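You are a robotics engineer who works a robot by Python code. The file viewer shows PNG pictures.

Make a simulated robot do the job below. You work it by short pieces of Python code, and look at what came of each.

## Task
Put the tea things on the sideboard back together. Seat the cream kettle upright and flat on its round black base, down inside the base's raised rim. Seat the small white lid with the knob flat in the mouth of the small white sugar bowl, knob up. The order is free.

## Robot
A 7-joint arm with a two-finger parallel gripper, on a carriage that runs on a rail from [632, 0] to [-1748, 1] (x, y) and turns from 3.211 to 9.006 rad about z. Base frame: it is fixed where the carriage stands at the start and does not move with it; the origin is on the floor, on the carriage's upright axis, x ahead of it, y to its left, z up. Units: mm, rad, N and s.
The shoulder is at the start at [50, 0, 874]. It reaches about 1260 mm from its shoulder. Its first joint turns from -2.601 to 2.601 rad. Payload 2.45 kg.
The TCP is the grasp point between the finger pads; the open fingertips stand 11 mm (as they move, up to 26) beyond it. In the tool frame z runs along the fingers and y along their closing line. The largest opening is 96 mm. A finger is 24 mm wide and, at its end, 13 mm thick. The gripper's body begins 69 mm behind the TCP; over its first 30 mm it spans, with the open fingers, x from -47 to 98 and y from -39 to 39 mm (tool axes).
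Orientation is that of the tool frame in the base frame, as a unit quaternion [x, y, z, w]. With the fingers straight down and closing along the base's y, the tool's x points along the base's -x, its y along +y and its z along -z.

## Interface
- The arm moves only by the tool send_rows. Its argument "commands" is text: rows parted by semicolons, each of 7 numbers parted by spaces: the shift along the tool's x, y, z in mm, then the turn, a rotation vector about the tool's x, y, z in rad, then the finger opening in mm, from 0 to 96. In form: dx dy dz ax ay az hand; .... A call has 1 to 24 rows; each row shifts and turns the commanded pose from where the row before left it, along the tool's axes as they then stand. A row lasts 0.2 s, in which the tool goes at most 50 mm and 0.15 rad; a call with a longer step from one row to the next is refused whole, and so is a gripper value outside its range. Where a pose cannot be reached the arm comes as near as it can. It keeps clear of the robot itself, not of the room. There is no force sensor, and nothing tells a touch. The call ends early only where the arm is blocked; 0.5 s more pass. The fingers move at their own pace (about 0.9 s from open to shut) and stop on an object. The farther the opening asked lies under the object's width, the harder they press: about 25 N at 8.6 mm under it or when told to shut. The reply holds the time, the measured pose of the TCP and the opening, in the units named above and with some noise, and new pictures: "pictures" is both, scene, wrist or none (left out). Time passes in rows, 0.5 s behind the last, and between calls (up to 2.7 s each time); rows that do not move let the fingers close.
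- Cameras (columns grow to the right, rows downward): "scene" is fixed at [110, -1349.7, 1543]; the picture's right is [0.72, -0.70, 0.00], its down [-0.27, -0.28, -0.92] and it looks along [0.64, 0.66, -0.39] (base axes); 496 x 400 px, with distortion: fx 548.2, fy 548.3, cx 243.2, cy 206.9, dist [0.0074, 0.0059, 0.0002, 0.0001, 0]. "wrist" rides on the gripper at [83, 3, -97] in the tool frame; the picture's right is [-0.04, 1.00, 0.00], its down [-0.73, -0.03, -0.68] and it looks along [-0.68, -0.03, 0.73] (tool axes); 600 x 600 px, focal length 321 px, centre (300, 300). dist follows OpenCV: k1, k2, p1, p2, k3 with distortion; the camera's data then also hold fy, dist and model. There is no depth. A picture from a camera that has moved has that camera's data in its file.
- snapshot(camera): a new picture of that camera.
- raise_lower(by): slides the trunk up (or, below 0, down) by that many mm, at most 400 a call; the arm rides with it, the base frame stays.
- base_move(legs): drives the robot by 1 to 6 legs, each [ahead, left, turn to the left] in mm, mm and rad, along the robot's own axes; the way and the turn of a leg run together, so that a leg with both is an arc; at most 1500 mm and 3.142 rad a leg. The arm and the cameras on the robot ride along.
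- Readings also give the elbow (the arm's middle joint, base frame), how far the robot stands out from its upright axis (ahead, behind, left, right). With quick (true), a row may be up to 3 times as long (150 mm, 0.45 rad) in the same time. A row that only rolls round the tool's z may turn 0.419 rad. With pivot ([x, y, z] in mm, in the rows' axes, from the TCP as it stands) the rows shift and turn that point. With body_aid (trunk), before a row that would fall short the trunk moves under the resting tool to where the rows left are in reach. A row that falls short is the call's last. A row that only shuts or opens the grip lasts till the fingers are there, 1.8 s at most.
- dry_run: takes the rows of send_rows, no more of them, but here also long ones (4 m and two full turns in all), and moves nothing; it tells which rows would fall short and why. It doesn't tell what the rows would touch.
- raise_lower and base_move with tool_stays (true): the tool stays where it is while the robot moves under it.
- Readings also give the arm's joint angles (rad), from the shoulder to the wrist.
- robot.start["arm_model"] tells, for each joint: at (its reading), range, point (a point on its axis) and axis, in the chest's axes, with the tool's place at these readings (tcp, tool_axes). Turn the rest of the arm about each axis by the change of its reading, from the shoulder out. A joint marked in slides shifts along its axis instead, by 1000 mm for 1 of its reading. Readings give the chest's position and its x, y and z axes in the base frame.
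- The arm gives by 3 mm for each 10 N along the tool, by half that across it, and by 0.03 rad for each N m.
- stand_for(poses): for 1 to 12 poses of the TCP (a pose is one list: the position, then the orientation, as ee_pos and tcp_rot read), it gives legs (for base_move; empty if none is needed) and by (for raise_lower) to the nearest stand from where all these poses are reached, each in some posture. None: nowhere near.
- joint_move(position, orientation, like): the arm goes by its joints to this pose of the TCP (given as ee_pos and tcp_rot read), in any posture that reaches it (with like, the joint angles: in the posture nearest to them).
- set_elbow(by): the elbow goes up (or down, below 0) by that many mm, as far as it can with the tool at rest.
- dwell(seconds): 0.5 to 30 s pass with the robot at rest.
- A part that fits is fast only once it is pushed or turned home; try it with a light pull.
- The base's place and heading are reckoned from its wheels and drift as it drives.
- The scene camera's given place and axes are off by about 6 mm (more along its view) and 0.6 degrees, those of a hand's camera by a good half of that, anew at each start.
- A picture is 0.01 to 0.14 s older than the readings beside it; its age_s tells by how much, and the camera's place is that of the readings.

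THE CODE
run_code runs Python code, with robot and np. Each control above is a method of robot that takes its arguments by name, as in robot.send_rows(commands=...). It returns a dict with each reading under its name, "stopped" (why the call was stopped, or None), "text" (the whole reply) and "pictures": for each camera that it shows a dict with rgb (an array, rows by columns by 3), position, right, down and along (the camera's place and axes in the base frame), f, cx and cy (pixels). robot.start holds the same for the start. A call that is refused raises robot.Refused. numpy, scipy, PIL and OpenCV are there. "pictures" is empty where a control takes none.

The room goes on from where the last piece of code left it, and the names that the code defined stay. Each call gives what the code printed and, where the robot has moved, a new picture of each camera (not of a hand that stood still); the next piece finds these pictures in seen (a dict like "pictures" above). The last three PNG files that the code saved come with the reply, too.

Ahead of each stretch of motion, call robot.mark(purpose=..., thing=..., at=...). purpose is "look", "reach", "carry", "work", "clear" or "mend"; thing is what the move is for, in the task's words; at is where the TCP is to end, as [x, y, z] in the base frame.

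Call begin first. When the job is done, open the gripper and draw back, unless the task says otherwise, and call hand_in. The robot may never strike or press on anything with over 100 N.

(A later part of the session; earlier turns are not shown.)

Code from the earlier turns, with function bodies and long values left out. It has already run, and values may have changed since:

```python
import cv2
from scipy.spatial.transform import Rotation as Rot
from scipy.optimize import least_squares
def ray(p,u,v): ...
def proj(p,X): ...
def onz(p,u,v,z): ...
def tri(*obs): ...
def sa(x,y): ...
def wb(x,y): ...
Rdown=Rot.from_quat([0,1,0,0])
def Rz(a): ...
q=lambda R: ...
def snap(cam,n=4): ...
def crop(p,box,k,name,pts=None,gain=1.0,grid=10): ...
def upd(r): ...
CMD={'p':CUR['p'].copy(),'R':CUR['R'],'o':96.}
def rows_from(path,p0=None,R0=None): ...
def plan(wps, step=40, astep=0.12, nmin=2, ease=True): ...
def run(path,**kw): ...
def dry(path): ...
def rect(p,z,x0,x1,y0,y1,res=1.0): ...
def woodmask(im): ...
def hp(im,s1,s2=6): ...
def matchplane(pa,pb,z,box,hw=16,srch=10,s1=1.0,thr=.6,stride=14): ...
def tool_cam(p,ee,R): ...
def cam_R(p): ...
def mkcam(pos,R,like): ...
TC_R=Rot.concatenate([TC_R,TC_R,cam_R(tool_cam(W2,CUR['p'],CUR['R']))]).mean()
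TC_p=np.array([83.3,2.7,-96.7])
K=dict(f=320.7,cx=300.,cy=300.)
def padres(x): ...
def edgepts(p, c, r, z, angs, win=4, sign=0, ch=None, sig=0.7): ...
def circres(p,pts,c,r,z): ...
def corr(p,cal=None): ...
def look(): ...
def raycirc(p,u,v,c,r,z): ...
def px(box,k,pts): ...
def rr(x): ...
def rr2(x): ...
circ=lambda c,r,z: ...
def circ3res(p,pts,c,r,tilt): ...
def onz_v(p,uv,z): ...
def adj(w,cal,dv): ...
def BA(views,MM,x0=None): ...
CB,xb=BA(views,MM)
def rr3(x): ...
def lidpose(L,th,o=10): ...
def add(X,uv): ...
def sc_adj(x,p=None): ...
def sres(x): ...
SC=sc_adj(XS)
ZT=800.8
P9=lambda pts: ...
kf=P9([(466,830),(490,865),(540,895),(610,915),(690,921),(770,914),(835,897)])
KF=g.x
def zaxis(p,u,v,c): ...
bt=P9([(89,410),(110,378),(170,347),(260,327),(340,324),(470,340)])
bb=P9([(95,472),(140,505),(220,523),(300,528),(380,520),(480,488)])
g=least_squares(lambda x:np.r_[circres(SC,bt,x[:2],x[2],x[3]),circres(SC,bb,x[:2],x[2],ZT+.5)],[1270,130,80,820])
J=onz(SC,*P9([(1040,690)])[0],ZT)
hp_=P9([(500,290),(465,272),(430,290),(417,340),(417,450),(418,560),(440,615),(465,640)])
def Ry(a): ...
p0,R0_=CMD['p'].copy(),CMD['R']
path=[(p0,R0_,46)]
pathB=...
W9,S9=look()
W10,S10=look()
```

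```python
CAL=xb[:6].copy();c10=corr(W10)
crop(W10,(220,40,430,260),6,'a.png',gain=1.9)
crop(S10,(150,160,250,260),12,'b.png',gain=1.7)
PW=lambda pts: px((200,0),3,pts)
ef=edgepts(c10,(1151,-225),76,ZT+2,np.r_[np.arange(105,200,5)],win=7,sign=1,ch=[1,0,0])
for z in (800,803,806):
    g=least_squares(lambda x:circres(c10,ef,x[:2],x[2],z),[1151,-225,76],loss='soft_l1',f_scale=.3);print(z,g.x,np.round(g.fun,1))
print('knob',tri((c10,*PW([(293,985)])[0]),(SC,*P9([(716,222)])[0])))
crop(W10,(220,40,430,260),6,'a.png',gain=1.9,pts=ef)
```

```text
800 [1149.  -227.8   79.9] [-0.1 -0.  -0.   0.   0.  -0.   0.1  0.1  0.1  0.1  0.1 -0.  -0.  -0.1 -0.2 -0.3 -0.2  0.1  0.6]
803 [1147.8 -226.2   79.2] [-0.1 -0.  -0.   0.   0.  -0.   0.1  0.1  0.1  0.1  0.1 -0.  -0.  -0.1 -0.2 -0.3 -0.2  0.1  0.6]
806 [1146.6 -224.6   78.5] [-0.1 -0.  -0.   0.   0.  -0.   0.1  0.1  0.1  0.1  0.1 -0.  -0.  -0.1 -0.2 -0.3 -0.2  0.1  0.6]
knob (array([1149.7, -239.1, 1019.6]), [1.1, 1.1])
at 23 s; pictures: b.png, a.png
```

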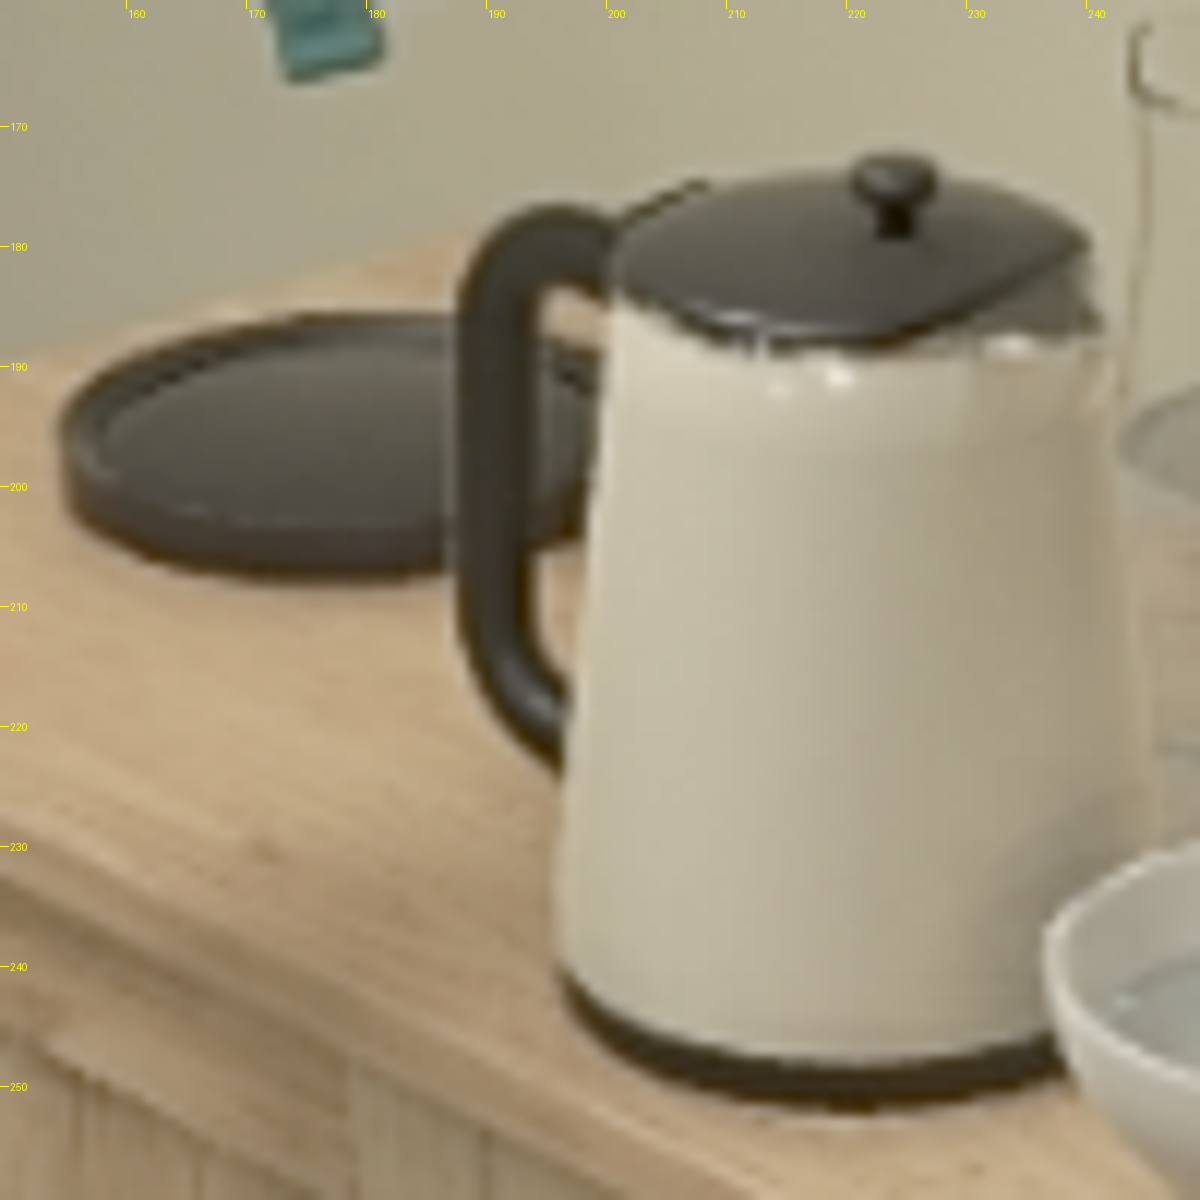

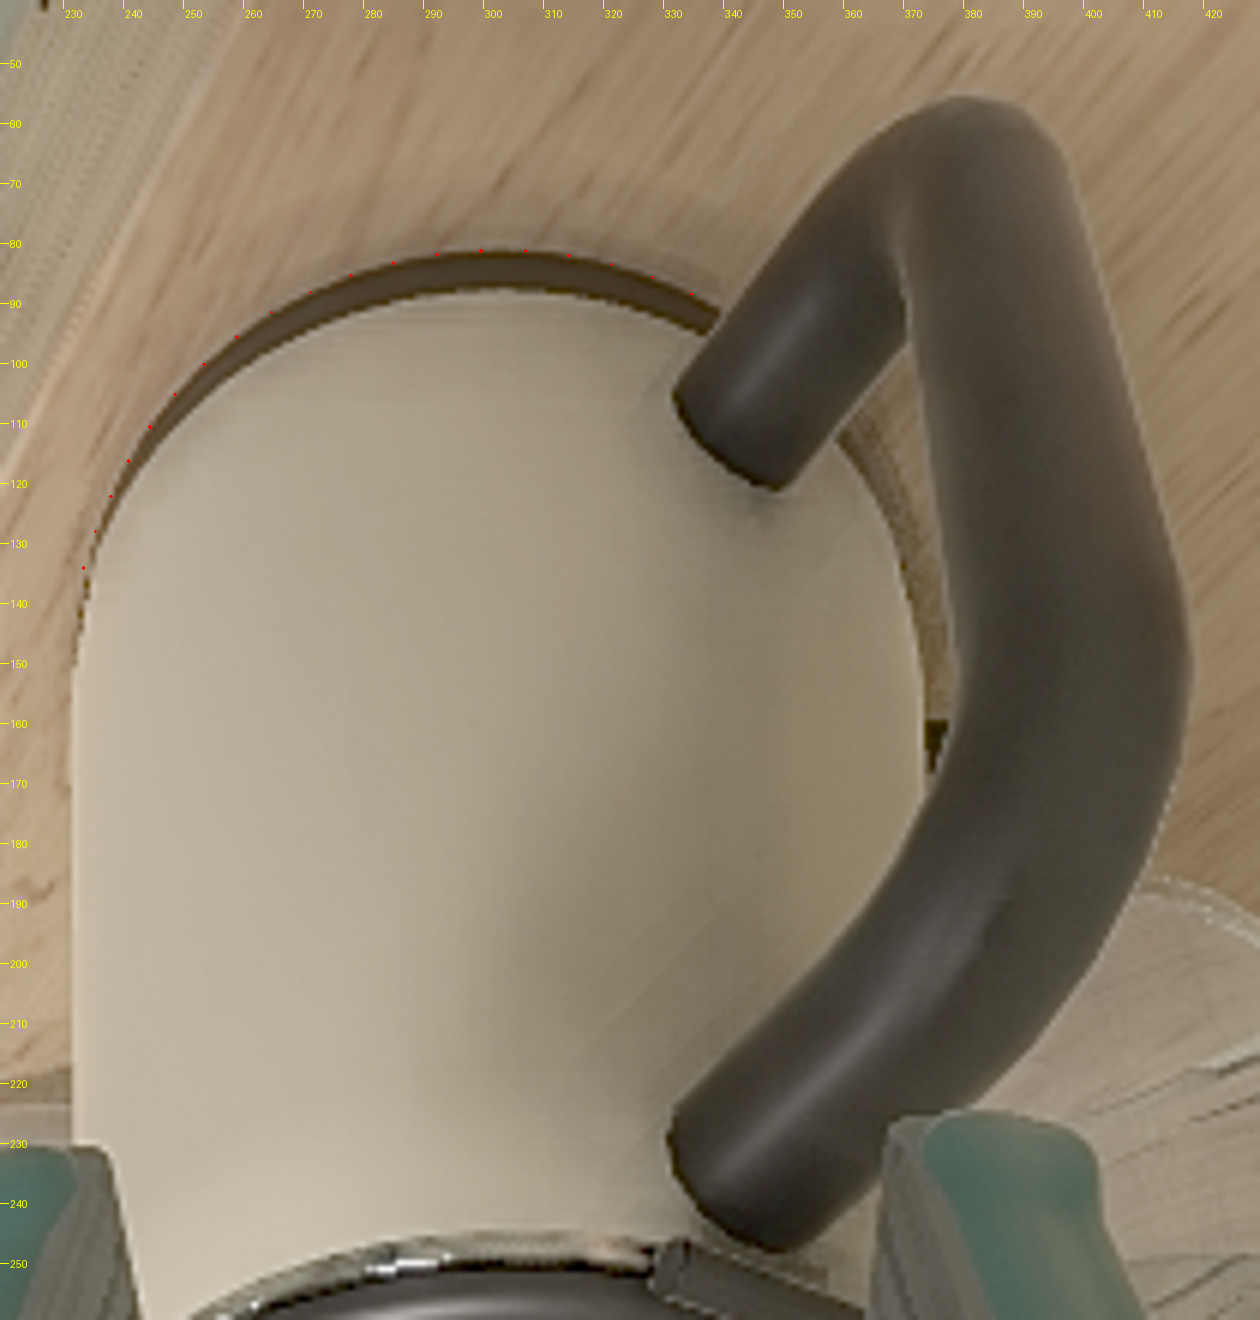

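```python
PA=lambda pts: px((220,40),6,pts)
PB=lambda pts: px((150,160),12,pts)
L=PA([(907,330),(925,450),(945,590)]);Rr=PA([(1098,270),(1135,410),(1168,540)])
SL=PB([(457,340),(457,450),(457,560)]);SR=PB([(538,340),(538,450),(537,560)])
def rayline(p,u,v,c,t):
    o,d=ray(p,u,v);n=np.cross(d,t);n/=np.linalg.norm(n);return (np.array(c)-o)@n
def hres(x):
    c=[x[0],x[1],920];t=[x[3]/100,x[4]/100,1]
    return np.r_[[abs(rayline(c10,u,v,c,t))-x[2] for u,v in L+Rr],[.4*(abs(rayline(SC,u,v,c,t))-x[2]) for u,v in SL+SR],x[3]*.05,x[4]*.05]
g=least_squares(hres,[1130,-105,10,0,0]);print(g.x,np.round(g.fun,1));HB=g.x
KC=np.array([1148.3,-226.8]);e=np.r_[HB[:2]-KC,0];rH=np.linalg.norm(e);e/=rH;n=np.array([-e[1],e[0],0]);print('r',rH,'ang',np.degrees(np.arctan2(e[1],e[0])))
def inplane(p,u,v):
    o,d=ray(p,u,v);X=o+d*((np.r_[KC,0]-o)@n)/(d@n);return (round((X-np.r_[KC,0])@e,1),round(X[2],1))
print('wrist',[inplane(c10,u,v) for u,v in PA([(735,1180),(830,1085),(930,980),(1010,870),(1060,760),(1075,670),(1057,570),(1030,430),(1002,300),(975,190),(890,220),(810,330),(730,440)])])
print('scene',[inplane(SC,u,v) for u,v in PB([(610,262),(560,243),(520,260),(500,310),(497,450),(497,600),(515,680),(560,735)])])
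print('hinge',inplane(c10,*PW([(445,772)])[0]), 'knob',inplane(c10,*PW([(293,985)])[0]))
for z in (810,830,850,870): print(z,onz(c10,376,160,z)[:2]-KC)
```

```text
[1134.4 -105.    11.4   -0.3   -5. ] [ 0.   0.1  0.3  0.1  0.2  0.2 -0.4 -0.4 -0.4 -0.3 -0.3 -0.4 -0.  -0.2]
r 122.64032381972976 ang 96.52589015952707
wrist [(np.float64(56.7), np.float64(972.9)), (np.float64(75.7), np.float64(973.7)), (np.float64(93.5), np.float64(973.7)), (np.float64(107.1), np.float64(970.3)), (np.float64(116.2), np.float64(963.1)), (np.float64(120.7), np.float64(953.5)), (np.float64(122.0), np.float64(936.8)), (np.float64(123.6), np.float64(910.9)), (np.float64(125.0), np.float64(883.1)), (np.float64(125.8), np.float64(855.8)), (np.float64(112.2), np.float64(835.9)), (np.float64(94.2), np.float64(833.1)), (np.float64(74.1), np.float64(830.0))]
scene [(np.float64(81.3), np.float64(977.0)), (np.float64(98.4), np.float64(978.2)), (np.float64(112.5), np.float64(970.3)), (np.float64(120.2), np.float64(954.9)), (np.float64(122.8), np.float64(915.5)), (np.float64(124.6), np.float64(872.7)), (np.float64(119.0), np.float64(851.3)), (np.float64(103.3), np.float64(839.9))]
hinge (np.float64(60.7), np.float64(995.8)) knob (np.float64(-13.3), np.float64(1018.0))
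810 [67.7 50.4]
830 [55.4 58.3]
850 [43.  66.2]
870 [30.7 74.2]
at 23 s; pictures: none, as the robot has not moved
```

```python
TILT=13
RG=Rz(96.5-180)*Ry(-TILT)*Rdown
padc=np.array([1134.4,-105.2,924.]);zt=RG.apply([0,0,1])
PG=padc-4.3*zt
print(PG,RG.as_matrix().round(2))
offK=np.array([1.0,0,-.5])
pre=PG-zt*85-offK
robot.mark(purpose='reach',thing='cream kettle',at=list(map(float,PG)))
path=plan([([1115,-93,1052],Rz(-74)*Ry(-TILT)*Rdown,52),(pre,RG,52)],step=30)
r=run(path)
W11,S11=look();c11=corr(W11)
crop(W11,(150,50,460,400),3,'a.png',gain=1.7,grid=20);crop(S11,(140,130,250,260),8,'b.png',gain=1.5)
```

```text
[1134.3 -104.2  928.2] [[-0.1  1.   0. ]
 [ 1.   0.1 -0.2]
 [-0.2  0.  -1. ]]
stopped None | pos [1132.1  -84.6 1012.4] err [1.  0.6 0.9] rot err mrad [1.2 0.7 4.7] open 52.5 joints [0.056, 1.684, 0.072, 0.091, -0.222, -1.644, 1.374] t 24.6 chest [460.1, -0.6, 1151.6]
at 25 s; pictures: scene, wrist, a.png, b.png
```

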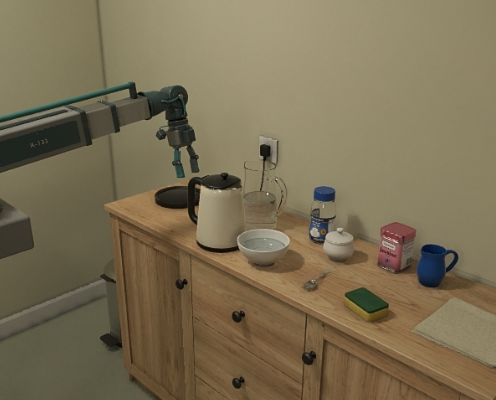

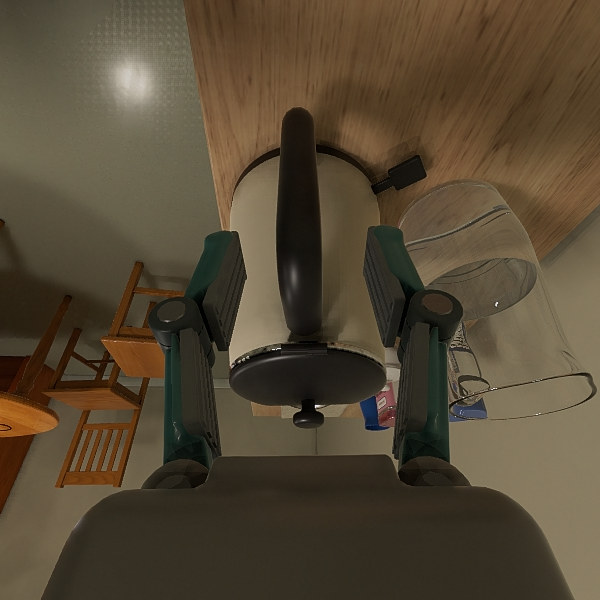

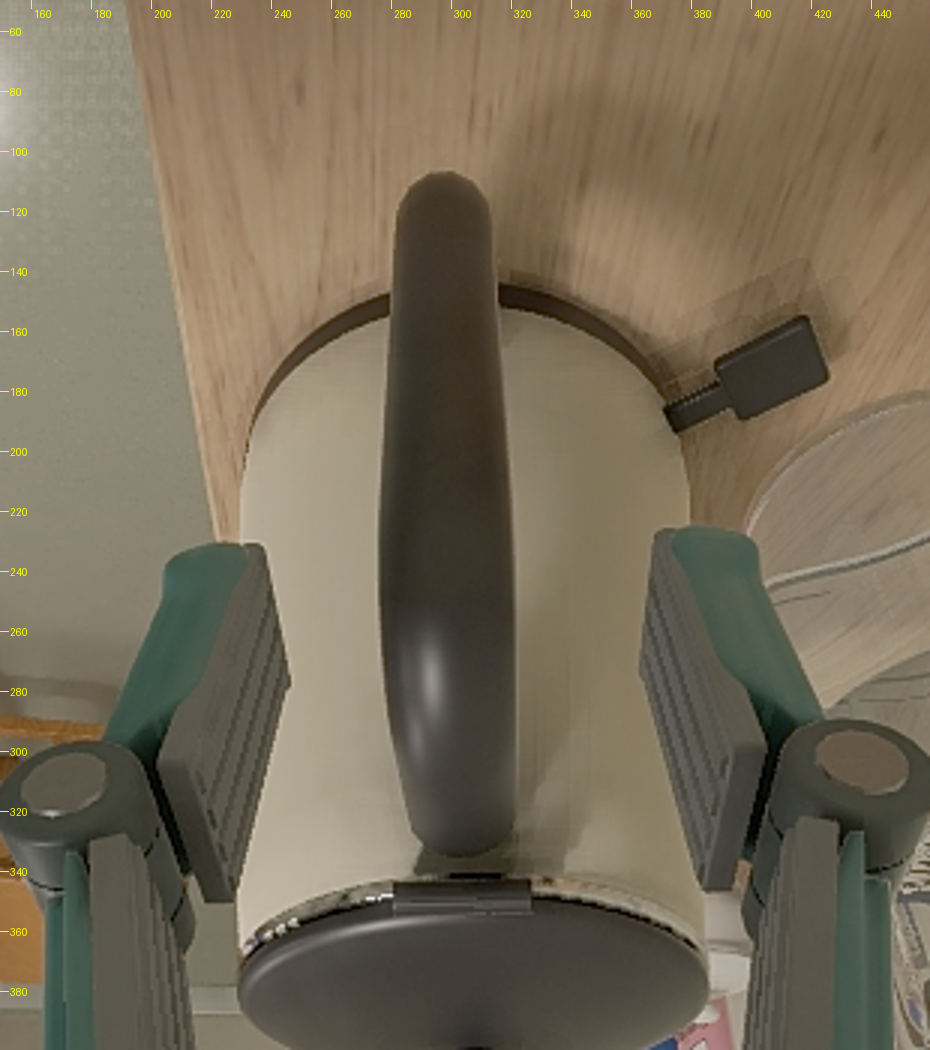

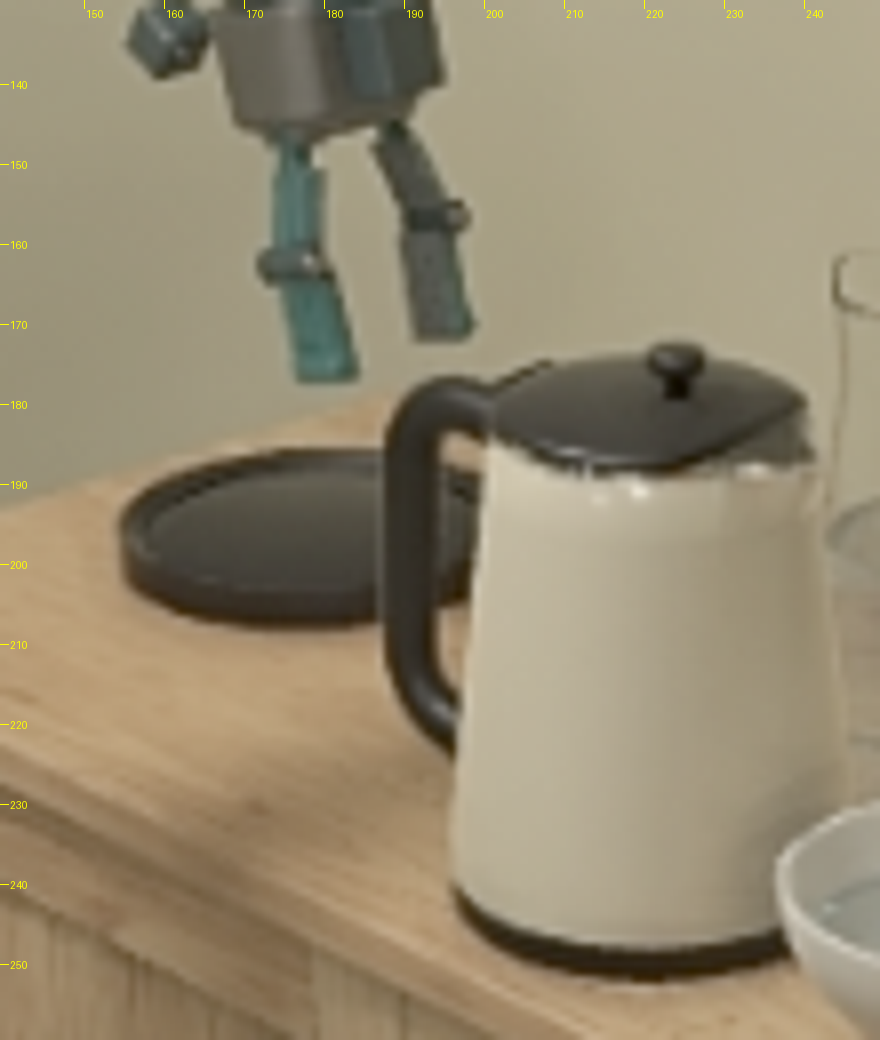

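```python
PC=lambda pts: px((150,50),3,pts)
L11=PC([(394,250),(388,370),(381,500)]);R11=PC([(494,250),(503,370),(512,500)])
def hres2(x):
    c=[x[0],x[1],920];t=[x[3]/100,x[4]/100,1]
    return np.r_[hres(x),[abs(rayline(c11,u,v,c,t))-x[2] for u,v in L11+R11]]
g=least_squares(hres2,HB);print(g.x,np.round(g.fun,1));HB2=g.x
ef11=edgepts(c11,KC,79.5,ZT+1,np.r_[np.arange(45,82,5),np.arange(115,160,5)],win=6,sign=1,ch=[1,0,0])
g=least_squares(lambda x:np.r_[circres(c10,ef[:-1],x[:2],x[2],x[3]),circres(c11,ef11,x[:2],x[2],x[3])],[1148,-227,79,801],loss='soft_l1',f_scale=.3);print(g.x,np.round(g.fun,1))
for z in (800,803):
    g=least_squares(lambda x:circres(c11,ef11,x[:2],x[2],z),[1151,-225,76],loss='soft_l1',f_scale=.3);print(z,g.x)
print('knob',tri((c10,*PW([(293,985)])[0]),(c11,308,417.5)))
print('top root',tri((c10,*PA([(725,1185)])[0]),(c11,*PC([(463,842)])[0])))
print('hinge L',tri((c10,*PA([(668,1262)])[0]),(c11,*PC([(395,897)])[0])))
print('TCP from cam',[ (w['position']-(cam_R(w)*TC_R.inv()).apply(TC_p), w['cmd']) for w in (W10,W11)])
for z in (820,830): print('lever',onz(c11,*PC([(820,345)])[0],z),onz(c11,*PC([(672,420)])[0],z))
print(tri((c10,373.5,160),(c11,*PC([(667,408)])[0])))
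M10=matchplane(c10,c11,800,(1050,1440,-260,60),hw=13,s1=1,srch=7,thr=.75,stride=13);print(len(M10),np.percentile([m[3] for m in M10],[10,50,90],axis=0) if M10 else '')
```

```text
[1132.5 -104.1   11.3    1.    -5.3] [-0.5 -0.3  0.   0.3  0.4  0.3 -1.1 -1.2 -1.3  0.4  0.5  0.6  0.  -0.3  0.1  0.5  0.8 -0.7 -0.2  0. ]
[1150.1 -225.7   82.   805.9] [-1.7 -1.4 -1.1 -0.9 -0.7 -0.5 -0.3 -0.1  0.   0.1  0.2  0.1  0.1  0.  -0.1 -0.3 -0.3 -0.1  0.6 -3.3  1.   0.2  0.8 -1.6 -1.3  0.5  0.6  0.7  0.7
  0.6  0.4  0.3  0.2  0.1]
800 [1150.4 -229.9   83.4]
803 [1150.1 -227.3   82.5]
knob (array([1149.1, -239.2, 1018.2]), [0.3, 0.3])
top root (array([1139. , -168.9,  979.4]), [2.2, 2.2])
hinge L (array([1126.3, -167.1,  996. ]), [0.4, 0.4])
TCP from cam [(array([1071.5, -125.2, 1073.8]), array([1070., -125., 1075.])), (array([1132.7,  -85.2, 1010.9]), array([1131.1,  -85.2, 1011.5]))]
lever [1247.2 -148.6  820. ] [1210.  -177.7  820. ]
lever [1242.5 -142.5  830. ] [1206.7 -170.4  830. ]
(array([1207.7, -174.1,  819.4]), [0.3, 0.3])
79 [[-0.2  0.5  0. ]
 [-0.2  1.3  0. ]
 [ 0.   1.6  0. ]]
at 25 s; pictures: none, as the robot has not moved
```

```python
RG=Rz(97.0-180-.2)*Ry(-TILT)*Rdown;zt=RG.apply([0,0,1])
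padc=np.array([1132.3,-104.6,924.]);PG=padc-4.3*zt
offK=np.array([1.3,.2,0])
robot.mark(purpose='reach',thing='cream kettle',at=list(map(float,PG)))
path=plan([(PG-zt*55-offK,RG,50),(PG-offK,RG,42)],step=25)+[(PG-offK,RG,0)]
r=run(path)
W12,S12=look();c12=corr(W12)
crop(W12,(130,50,480,400),3,'a.png',gain=1.7,grid=20);crop(S12,(140,140,260,260),8,'b.png',gain=1.5)
```

```text
stopped None | pos [1132.3 -102.6  927.3] err [ 1.4  1.2 -0.9] rot err mrad [ 3.8  3.7 -0.9] open 23.2 joints [0.084, 1.55, 0.072, 0.089, -0.22, -1.508, 1.377] t 26.6 chest [460.0, -0.5, 1151.6]
at 27 s; pictures: scene, wrist, a.png, b.png
```

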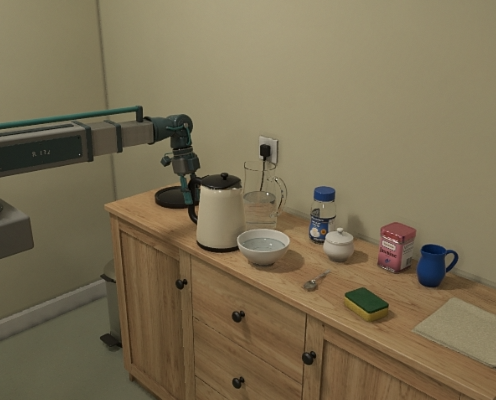

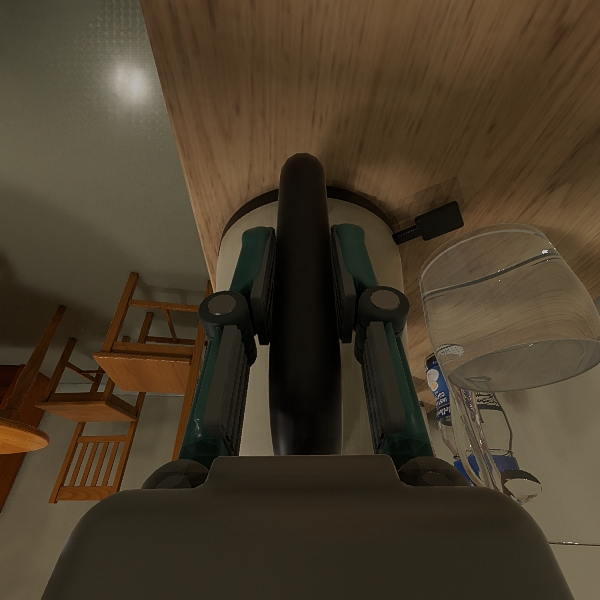

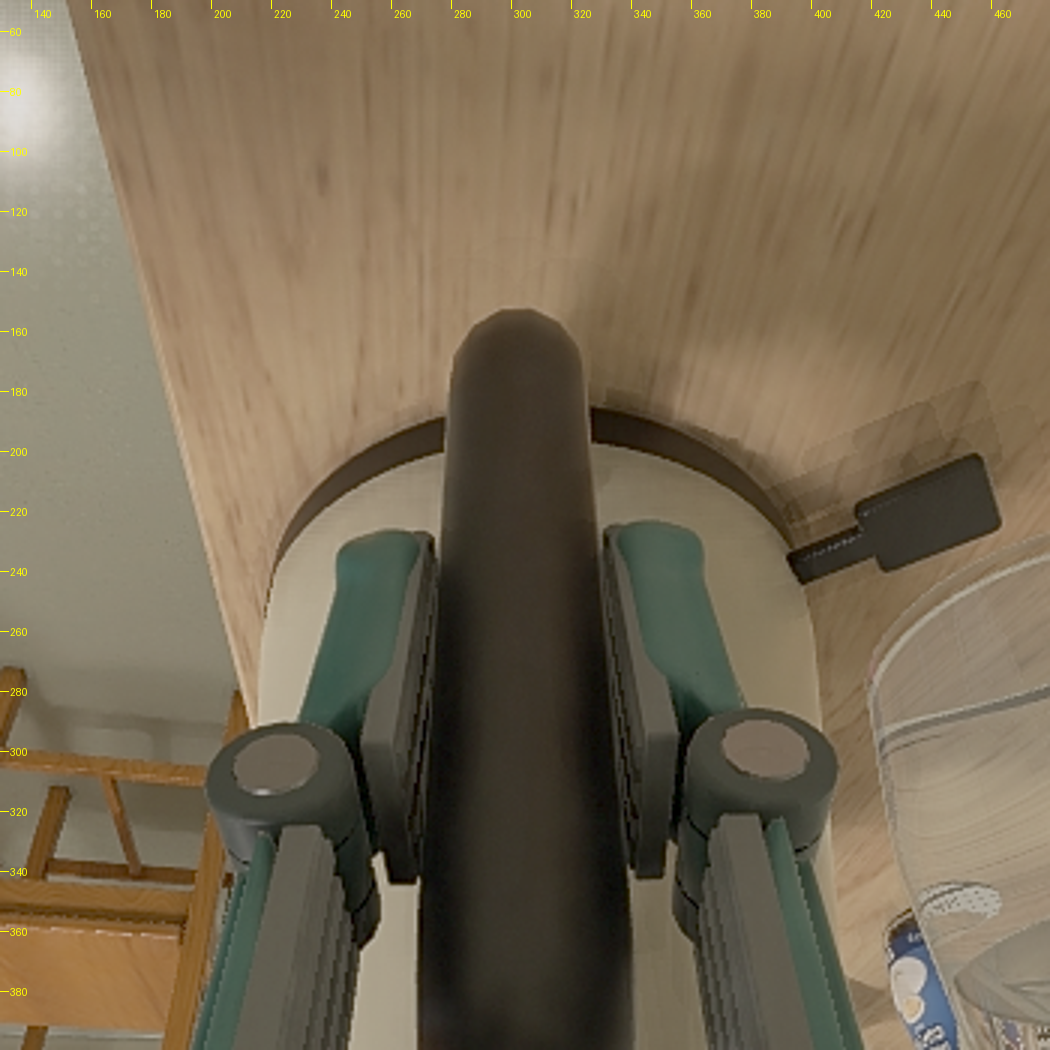

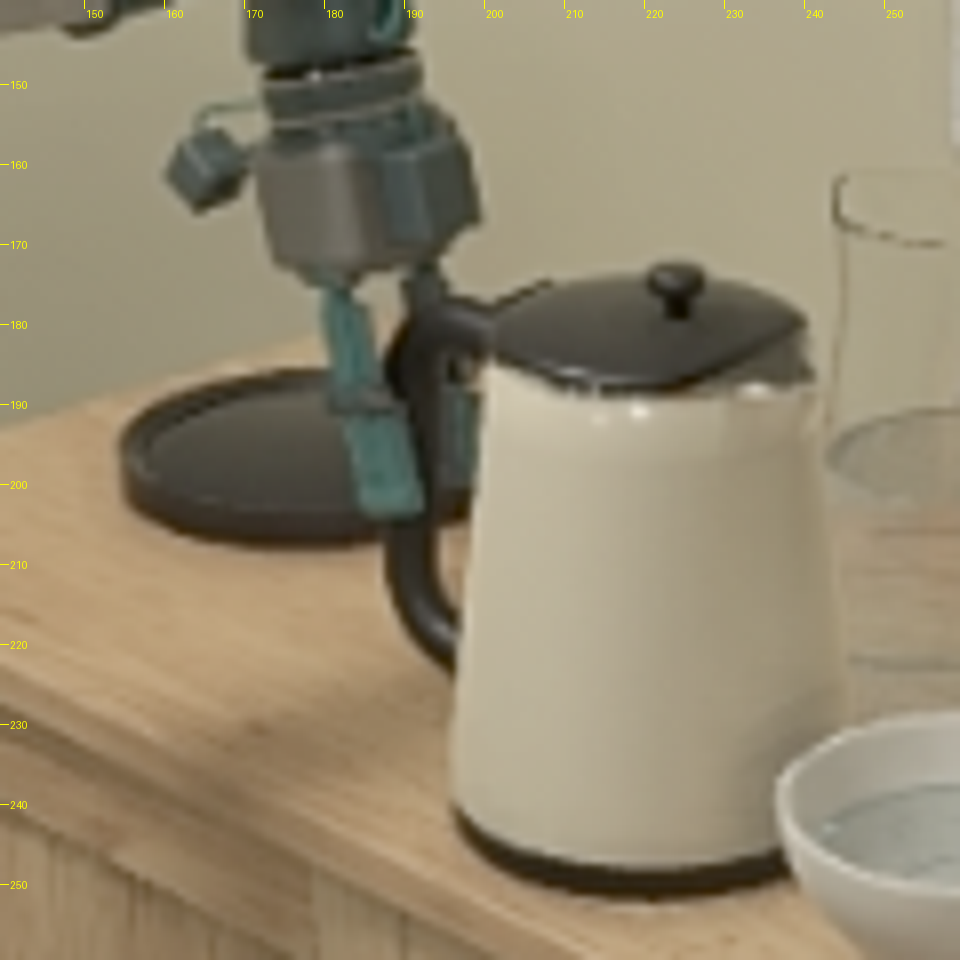

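```python
robot.mark(purpose='carry',thing='cream kettle',at=[1260,258,945])
p0=CMD['p'].copy()
path=[(p0+d,RG,0) for d in ([0,0,4],[0,1,12],[1,3,21],[1,5,26])]
r=run(path)
W13,S13=look();c13=corr(W13)
crop(W13,(130,50,480,400),3,'a.png',gain=1.7,grid=20);crop(S13,(140,140,260,260),8,'b.png',gain=1.5)
```

```text
stopped None | pos [1133.7  -97.6  954.3] err [1.8 1.2 0.1] rot err mrad [ 3.6  6.2 -4. ] open 23.2 joints [0.077, 1.592, 0.072, 0.089, -0.22, -1.552, 1.375] t 27.8 chest [460.5, -0.7, 1151.6]
at 28 s; pictures: scene, wrist, a.png, b.png
```

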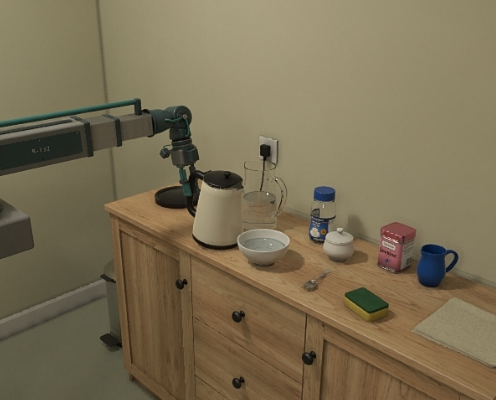

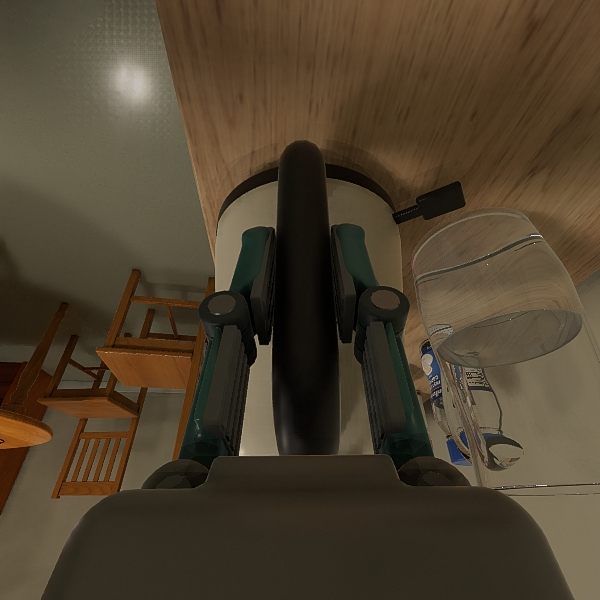

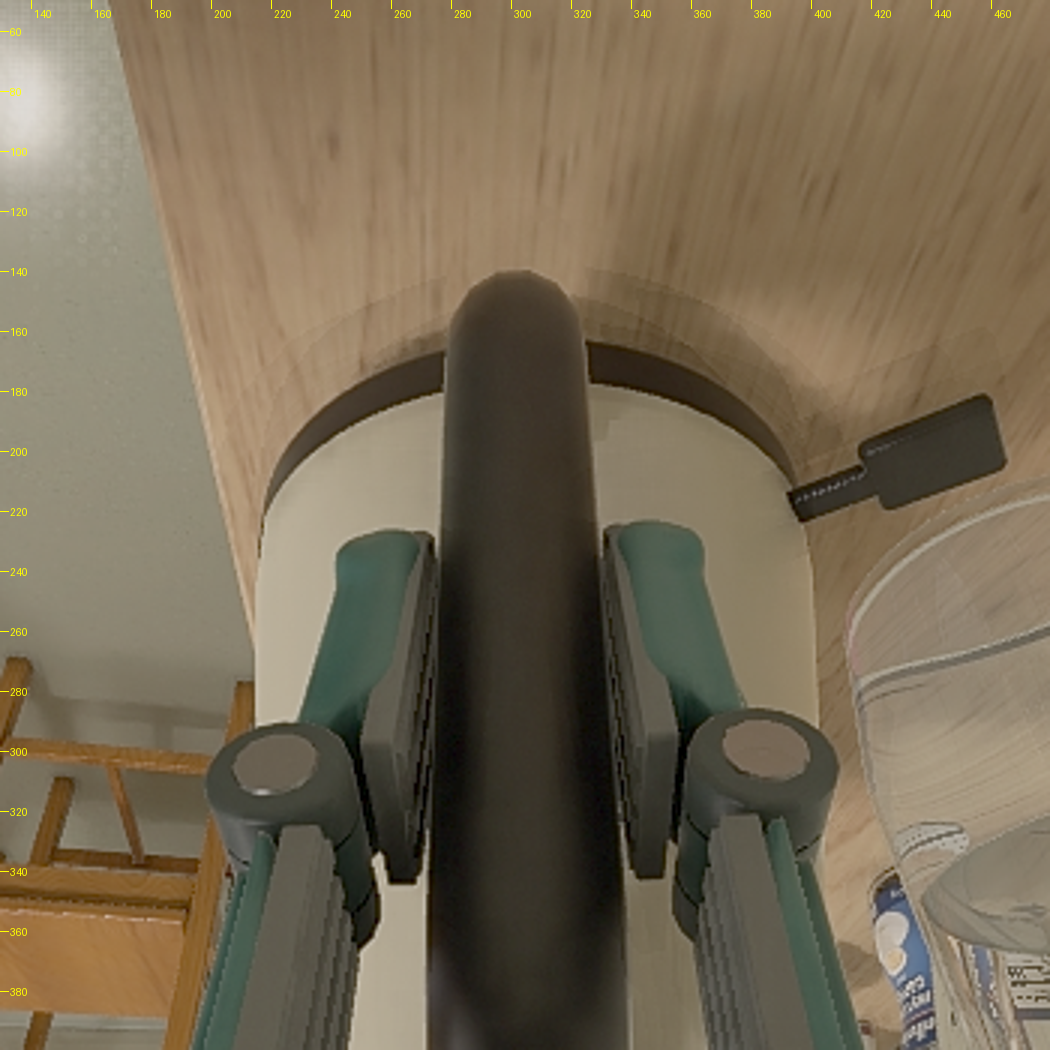

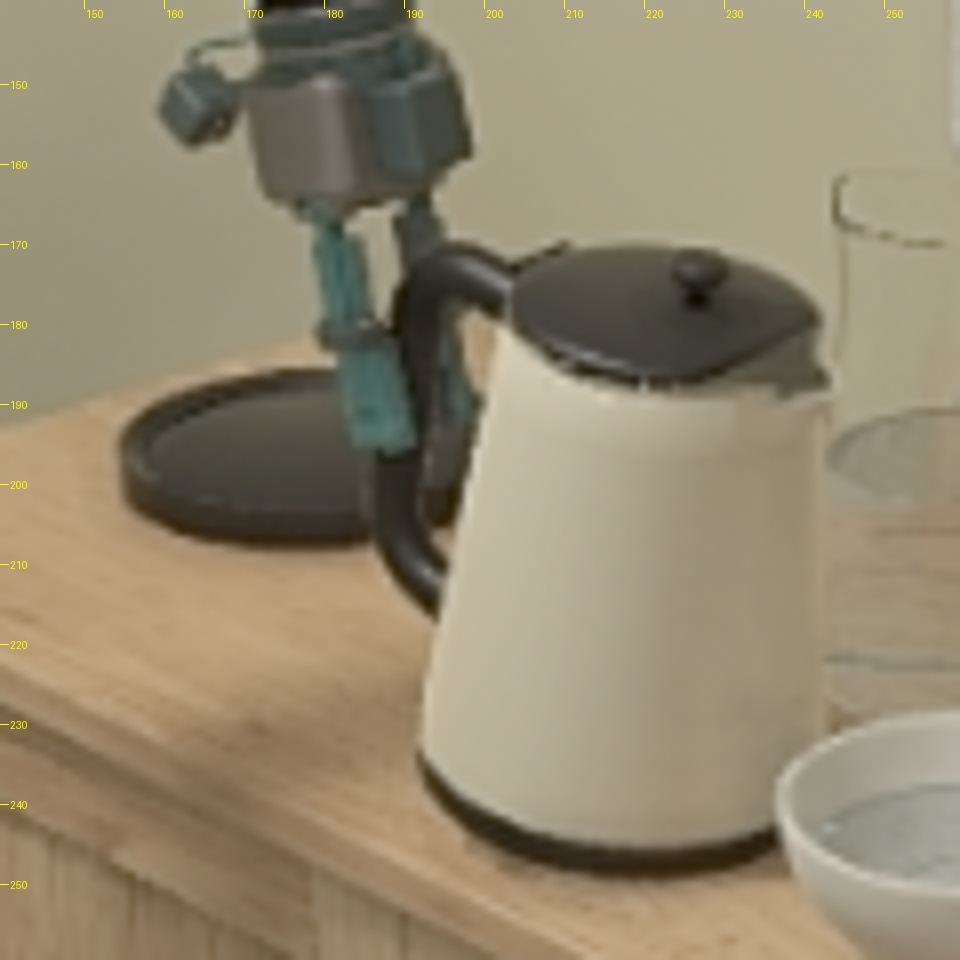

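```python
PD=lambda pts: px((130,50),3,pts)
TCc=mkcam(TC_p+CAL[:3],Rot.from_rotvec(CAL[3:6]/1000)*TC_R,K)
def tcp_of(w):
    Rt=cam_R(w)*TC_R.inv();return w['position']-Rt.apply(TC_p),Rt
for w in (W12,W13): t,Rt=tcp_of(w);print(t,(Rt*RG.inv()).as_rotvec()*1000)
lev11=PC([(808,314),(831,376),(741,421),(713,366),(678,433),(664,408)])
lev12=PD([(980,451),(1003,525),(884,573),(853,509),(803,585),(787,555)])
lev13=PD([(989,392),(1009,464),(886,511),(856,447),(802,522),(787,493)])
LV=[]
for a_,b_ in zip(lev11,lev12):
    X,e_=tri((c11,*a_),(c12,*b_));LV.append(X);print(X,e_)
LV=np.array(LV)
def band(c,angs,r,z,sign,win=5,cen=None): return edgepts(c,KC if cen is None else cen,r,z,angs,win=win,sign=sign,ch=[1,0,0])
angs=np.r_[np.arange(45,80,4),np.arange(118,150,4)]
b12=band(c12,angs,80,813,-1);b11=band(c11,angs,80,813,-1);b10=band(c10,np.arange(108,185,5),80,813,-1)
g=least_squares(lambda x:np.concatenate([circres(c,e_,x[:2],x[2],x[3]) for c,e_ in((c10,b10),(c11,b11),(c12,b12))]),[1148,-227,80,813],loss='soft_l1',f_scale=.3);print('band top',g.x,np.round(g.fun,1));BT=g.x
f12=band(c12,angs,80,801,1,win=6)
g=least_squares(lambda x:np.concatenate([circres(c,e_,x[:2],x[2],x[3]) for c,e_ in((c10,ef[:-1]),(c11,ef11),(c12,f12))]),[1148,-227,80,801],loss='soft_l1',f_scale=.3);print('band bottom',g.x,np.round(g.fun,1));BB=g.x
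crop(W12,(200,160,420,290),6,'a.png',gain=1.7,pts=np.vstack([b12,f12]))
crop(W13,(200,140,420,270),6,'b.png',gain=1.7)
```

```text
[1132.2 -102.3  928.1] [ 3.6  2.3 -4. ]
[1132.2  -98.8  954.1] [ 0.9  3.  -4.9]
[1239.7 -138.6  820.7] [0.3, 0.3]
[1251.2 -153.9  827. ] [0.1, 0.1]
[1229.7 -171.9  826.3] [0.1, 0.1]
[1217.4 -157.3  820.4] [0.2, 0.2]
[1211.6 -178.9  824.8] [0.0, 0.0]
[1206.3 -173.1  820.4] [0.1, 0.1]
band top [1147.5 -225.5   78.3  813.8] [-0.8 -0.8 -0.6 -1.  -0.8 -0.7 -0.7 -0.6 -0.4 -0.4 -0.3 -0.2 -0.1 -0.   0.  -0.   0.  -0.   0.1  0.  -0.2 -0.1 -0.  -0.2 -0.   0.2  0.3  0.3  0.3
  0.4  0.5  0.6  0.6  0.3  0.2  0.2  0.1 -0.1  0.1 -0.1 -0.1 -0.1  0.1  0.1  0.2  0.3  0.3  0.5  0.5  0.5]
band bottom [1150.4 -226.5   81.8  802.5] [-1.9 -1.7 -1.4 -1.2 -1.1 -0.9 -0.7 -0.5 -0.4 -0.3 -0.1 -0.1 -0.1 -0.1 -0.2 -0.3 -0.2  0.1  0.3 -3.9  0.4 -0.5  0.1 -2.4 -2.1 -0.1  0.1  0.3  0.3
  0.4  0.4  0.4  0.4  0.4  1.  -3.9  1.5  1.1  0.7  0.7 -2.  -1.7  0.4  0.4  0.6  0.6  0.7  0.5  0.6  0.6]
at 28 s; pictures: a.png, b.png
```

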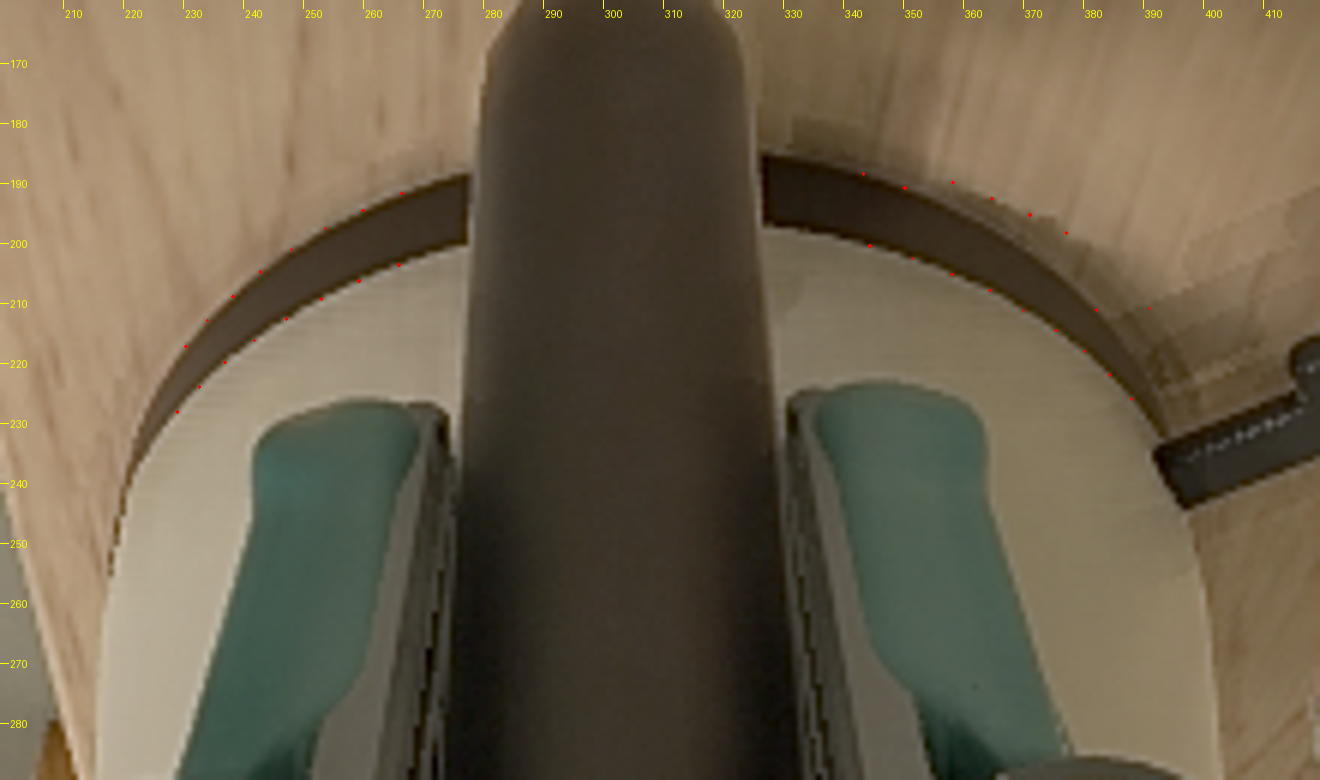

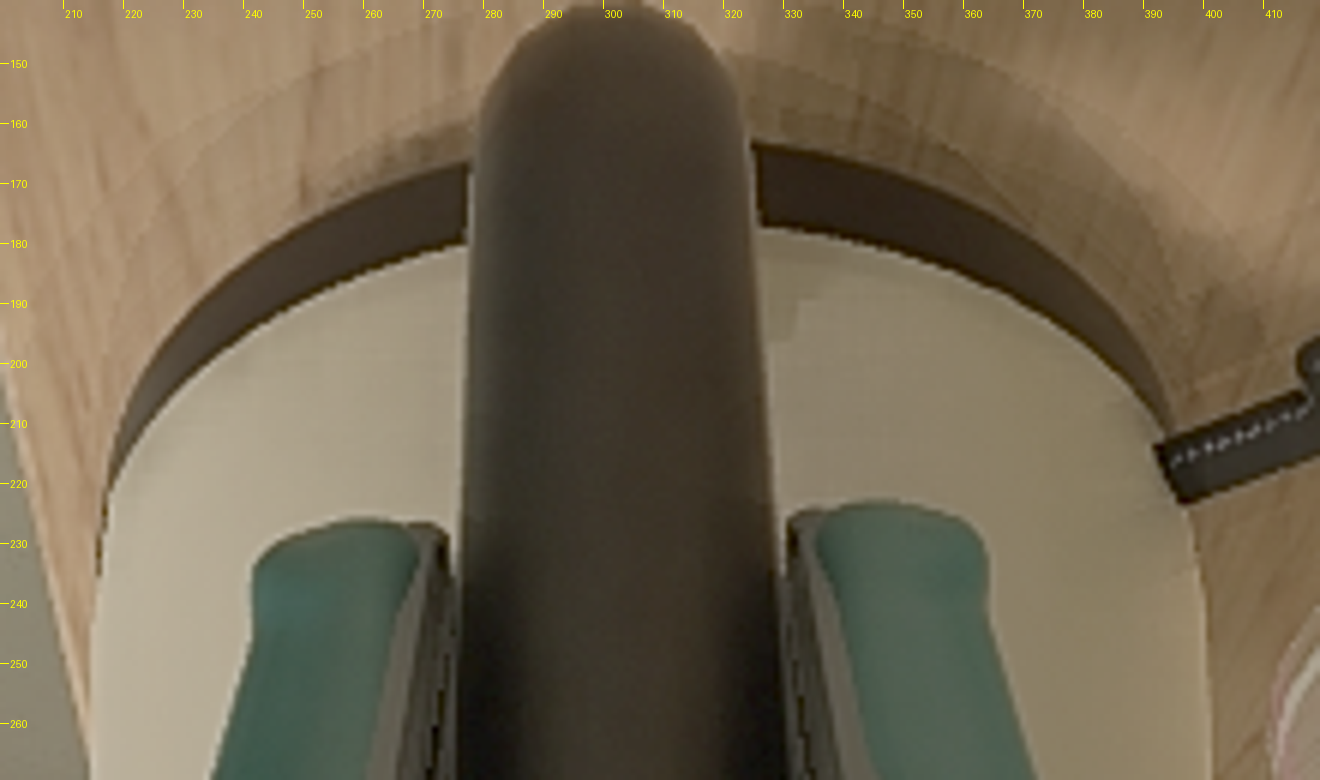

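```python
# kettle frame: origin at foot centre on the top, x toward the handle
KO=np.array([BT[0],BT[1],800.]);KR=Rz(97.0)
def to_k(X): return KR.inv().apply(np.array(X)-KO)
LVk=to_k(LV);knob_k=to_k([1149.1,-239.2,1018.2]);print(LVk,knob_k)
def circk(p,pts,O,R,r,z):
    n=R.apply([0,0,1]);c=O+n*z;res=[]
    for u,v in pts:
        o,d=ray(p,u,v);X=o+d*((c-o)@n)/(d@n);res.append(np.linalg.norm(X-c)-r)
    return np.array(res)
PE=lambda pts: px((200,140),6,pts)
bt13=PE([(468,243),(380,268),(300,305),(220,362),(150,435),(765,225),(860,237),(950,266),(1040,313),(1110,372)])
bb13=PE([(468,160),(380,188),(300,225),(220,283),(150,375),(755,142),(860,160),(950,195),(1040,248),(1110,318)])
knob12=px((140,140),8,[(676,280)])[0];knob13=px((140,140),8,[(699,269)])[0]
dk=proj(SC,KO+KR.apply(knob_k))[0]-knob12
def kres(x):
    O=KO+x[:3];R=Rot.from_rotvec(x[3:]/100)*KR
    return np.r_[(proj(c13,O+R.apply(LVk))-lev13).ravel(),1.5*circk(c13,bt13,O,R,BT[2],13.8),2*(proj(SC,O+R.apply(knob_k))[0]-dk-knob13)]
g=least_squares(kres,np.zeros(6));print(g.x,np.round(g.fun,1))
O13=KO+g.x[:3];R13=Rot.from_rotvec(g.x[3:]/100)*KR
print('far foot',O13+R13.apply([-78,0,0]),'near foot',O13+R13.apply([78,0,0]))
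t12,Rt12=tcp_of(W12);t13,Rt13=tcp_of(W13)
A_R=(Rt13.inv()*R13)*(Rt12.inv()*KR).inv();A_t=Rt13.inv().apply(O13-t13)-A_R.apply(Rt12.inv().apply(KO-t12))
print('rot in tool',A_R.as_rotvec()*100,A_t)
m=A_R.as_matrix()[np.ix_([0,2],[0,2])];print('pivot x,z in tool',np.linalg.solve(np.eye(2)-m,A_t[[0,2]]))
```

```text
[[  75.  -102.1   20.7]
 [  58.4 -111.6   27. ]
 [  43.2  -88.1   26.3]
 [  59.1  -77.7   20.4]
 [  38.5  -69.3   24.8]
 [  44.8  -64.7   20.4]] [-13.8   0.1 218.2]
[-1.8 17.1 10.2 12.8  1.5  0.5] [-0.4 -0.4 -0.2  0.2 -0.1  0.1 -0.1  0.3  0.5  0.1  0.3 -0.2 -0.2  0.2  0.1 -0.4  0.  -0.3  0.6  0.4 -0.1 -0.8  0.  -0.1]
far foot [1155.5 -285.1  800.2] near foot [1135.9 -131.6  820.2]
rot in tool [-0.2 13.1 -0.6] [-3.4 -0.6  1.7]
pivot x,z in tool [11.4 26.7]
at 28 s; pictures: none, as the robot has not moved
```

```python
def sil(p,u,v,c=KO):
    o,d=ray(p,u,v)
    # closest approach of ray to the axis, corrected for the cone's slope
    t=((c[:2]-o[:2])@d[:2])/(d[:2]@d[:2]);X=o+t*d;return np.array([np.linalg.norm(X[:2]-c[:2]),X[2]])
def rowedge(p,v,u0,u1,ch=[1,0,0],sign=0):
    from scipy.ndimage import map_coordinates
    g_=cv2.GaussianBlur(p['rgb'].astype(np.float32)@np.array(ch,np.float32),(0,0),.7);us=np.arange(u0,u1,.1)
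    d=np.gradient(map_coordinates(g_,[np.full_like(us,v),us],order=3,prefilter=False));return us[np.argmax(np.abs(d) if sign==0 else sign*d)]
for v in (160,175,190,205,215,225): u=rowedge(W10,v,226,238,[-1,0,1.6]);print('W10 L',v,round(u,1),sil(c10,u,v))
for (x,y) in [(606,330),(600,420),(592,520),(578,640),(566,800),(557,920),(1103,360),(1113,440),(1130,580),(1145,700),(1155,820)]: print('scene',sil(SC,*PB([(x,y)])[0]))
for (x,y) in [(238,960),(236,930),(240,520),(706,940),(690,520)]: print('W11',sil(c11,*PC([(x,y)])[0]))
# knuckle cap: position from two openings
def ktri(uv1,o1,uv2,o2,sd):
    def r_(x): return np.r_[proj(TCc,[x[0],sd*(o1/2+x[1]),x[2]])[0]-uv1,proj(TCc,[x[0],sd*(o2/2+x[1]),x[2]+.4])[0]-uv2]
    return least_squares(r_,[15,10,-25]).x
print(ktri((418.5,301),42.2,(377.5,299.5),20.2,1),ktri((191,308),42.2,(228,304),20.2,-1))
# top bar of the handle
out=[]
KC=KO[:2];e=KR.apply([1,0,0]);n=KR.apply([0,1,0])
print([tuple(map(float,inplane(c10,u,v))) for u,v in PA([(735,1180),(830,1085),(930,980),(1010,870),(1060,760),(1075,670)])])
print([tuple(map(float,inplane(SC,u,v))) for u,v in PB([(600,258),(560,243),(520,260),(500,310)])])
print('hinge',to_k([1126.3,-167.1,996]))
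```

```text
W10 L 160 231.4 [ 77.1 845.3]
W10 L 175 231.5 [ 74.6 867. ]
W10 L 190 231.5 [ 72.3 887.6]
W10 L 205 231.6 [ 70.1 906.9]
W10 L 215 231.5 [ 68.8 919.3]
W10 L 225 231.6 [ 67.4 931.1]
scene [ 59.5 979.2]
scene [ 61.5 955.6]
scene [ 64.1 929.1]
scene [ 68.4 897. ]
scene [ 72.5 853.3]
scene [ 75.7 820. ]
scene [ 62.5 970.3]
scene [ 65.1 949.2]
scene [ 69.5 911.7]
scene [ 73.5 879.1]
scene [ 76.3 846. ]
W11 [ 59.7 990.2]
W11 [ 61.1 982.6]
W11 [ 77.  843.8]
W11 [ 59.4 986.6]
W11 [ 75.8 847.5]
[ 18.4  10.8 -26.4] [ 14.5  11.7 -22.5]
[(56.7, 974.5), (75.6, 975.5), (93.4, 975.7), (106.8, 972.6), (116.0, 965.6), (120.4, 956.1)]
[(82.0, 977.9), (95.6, 978.9), (109.7, 971.1), (117.2, 955.7)]
hinge [ 60.5  13.9 196. ]
at 28 s; pictures: none, as the robot has not moved
```

```python
robot.mark(purpose='mend',thing='cream kettle',at=[1131,-85,928])
ev=KR.apply([1,0,0]);F=O13+R13.apply([-78,0,0]);piv=t13+26*zt
rel_=piv-F;r0=rel_@ev;h0=rel_[2];print(r0,h0)
p0=CMD['p'].copy();path=[]
for th in (.03,.075,.11,.128,.133):
    dr=r0*np.cos(th)+h0*np.sin(th)-r0;dz=-r0*np.sin(th)+h0*np.cos(th)-h0
    path.append((p0+ev*dr+[0,0,dz],RG,0))
print(path[-1][0])
path+=[(path[-1][0],RG,38)]
r=run(path)
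W14,S14=look();c14=corr(W14)
crop(W14,(130,50,480,400),3,'a.png',gain=1.7,grid=20);crop(S14,(140,140,260,260),8,'b.png',gain=1.5)
```

```text
181.87730258581826 128.5800368206526
[1130.   -83.5  928.9]
stopped None | pos [1130.6  -82.3  930.1] err [0.6 1.2 1.2] rot err mrad [-0.3  1.7 -3.5] open 37.7 joints [0.051, 1.552, 0.07, 0.087, -0.225, -1.515, 1.407] t 29.5 chest [460.0, -0.5, 1151.7]
at 30 s; pictures: scene, wrist, a.png, b.png
```

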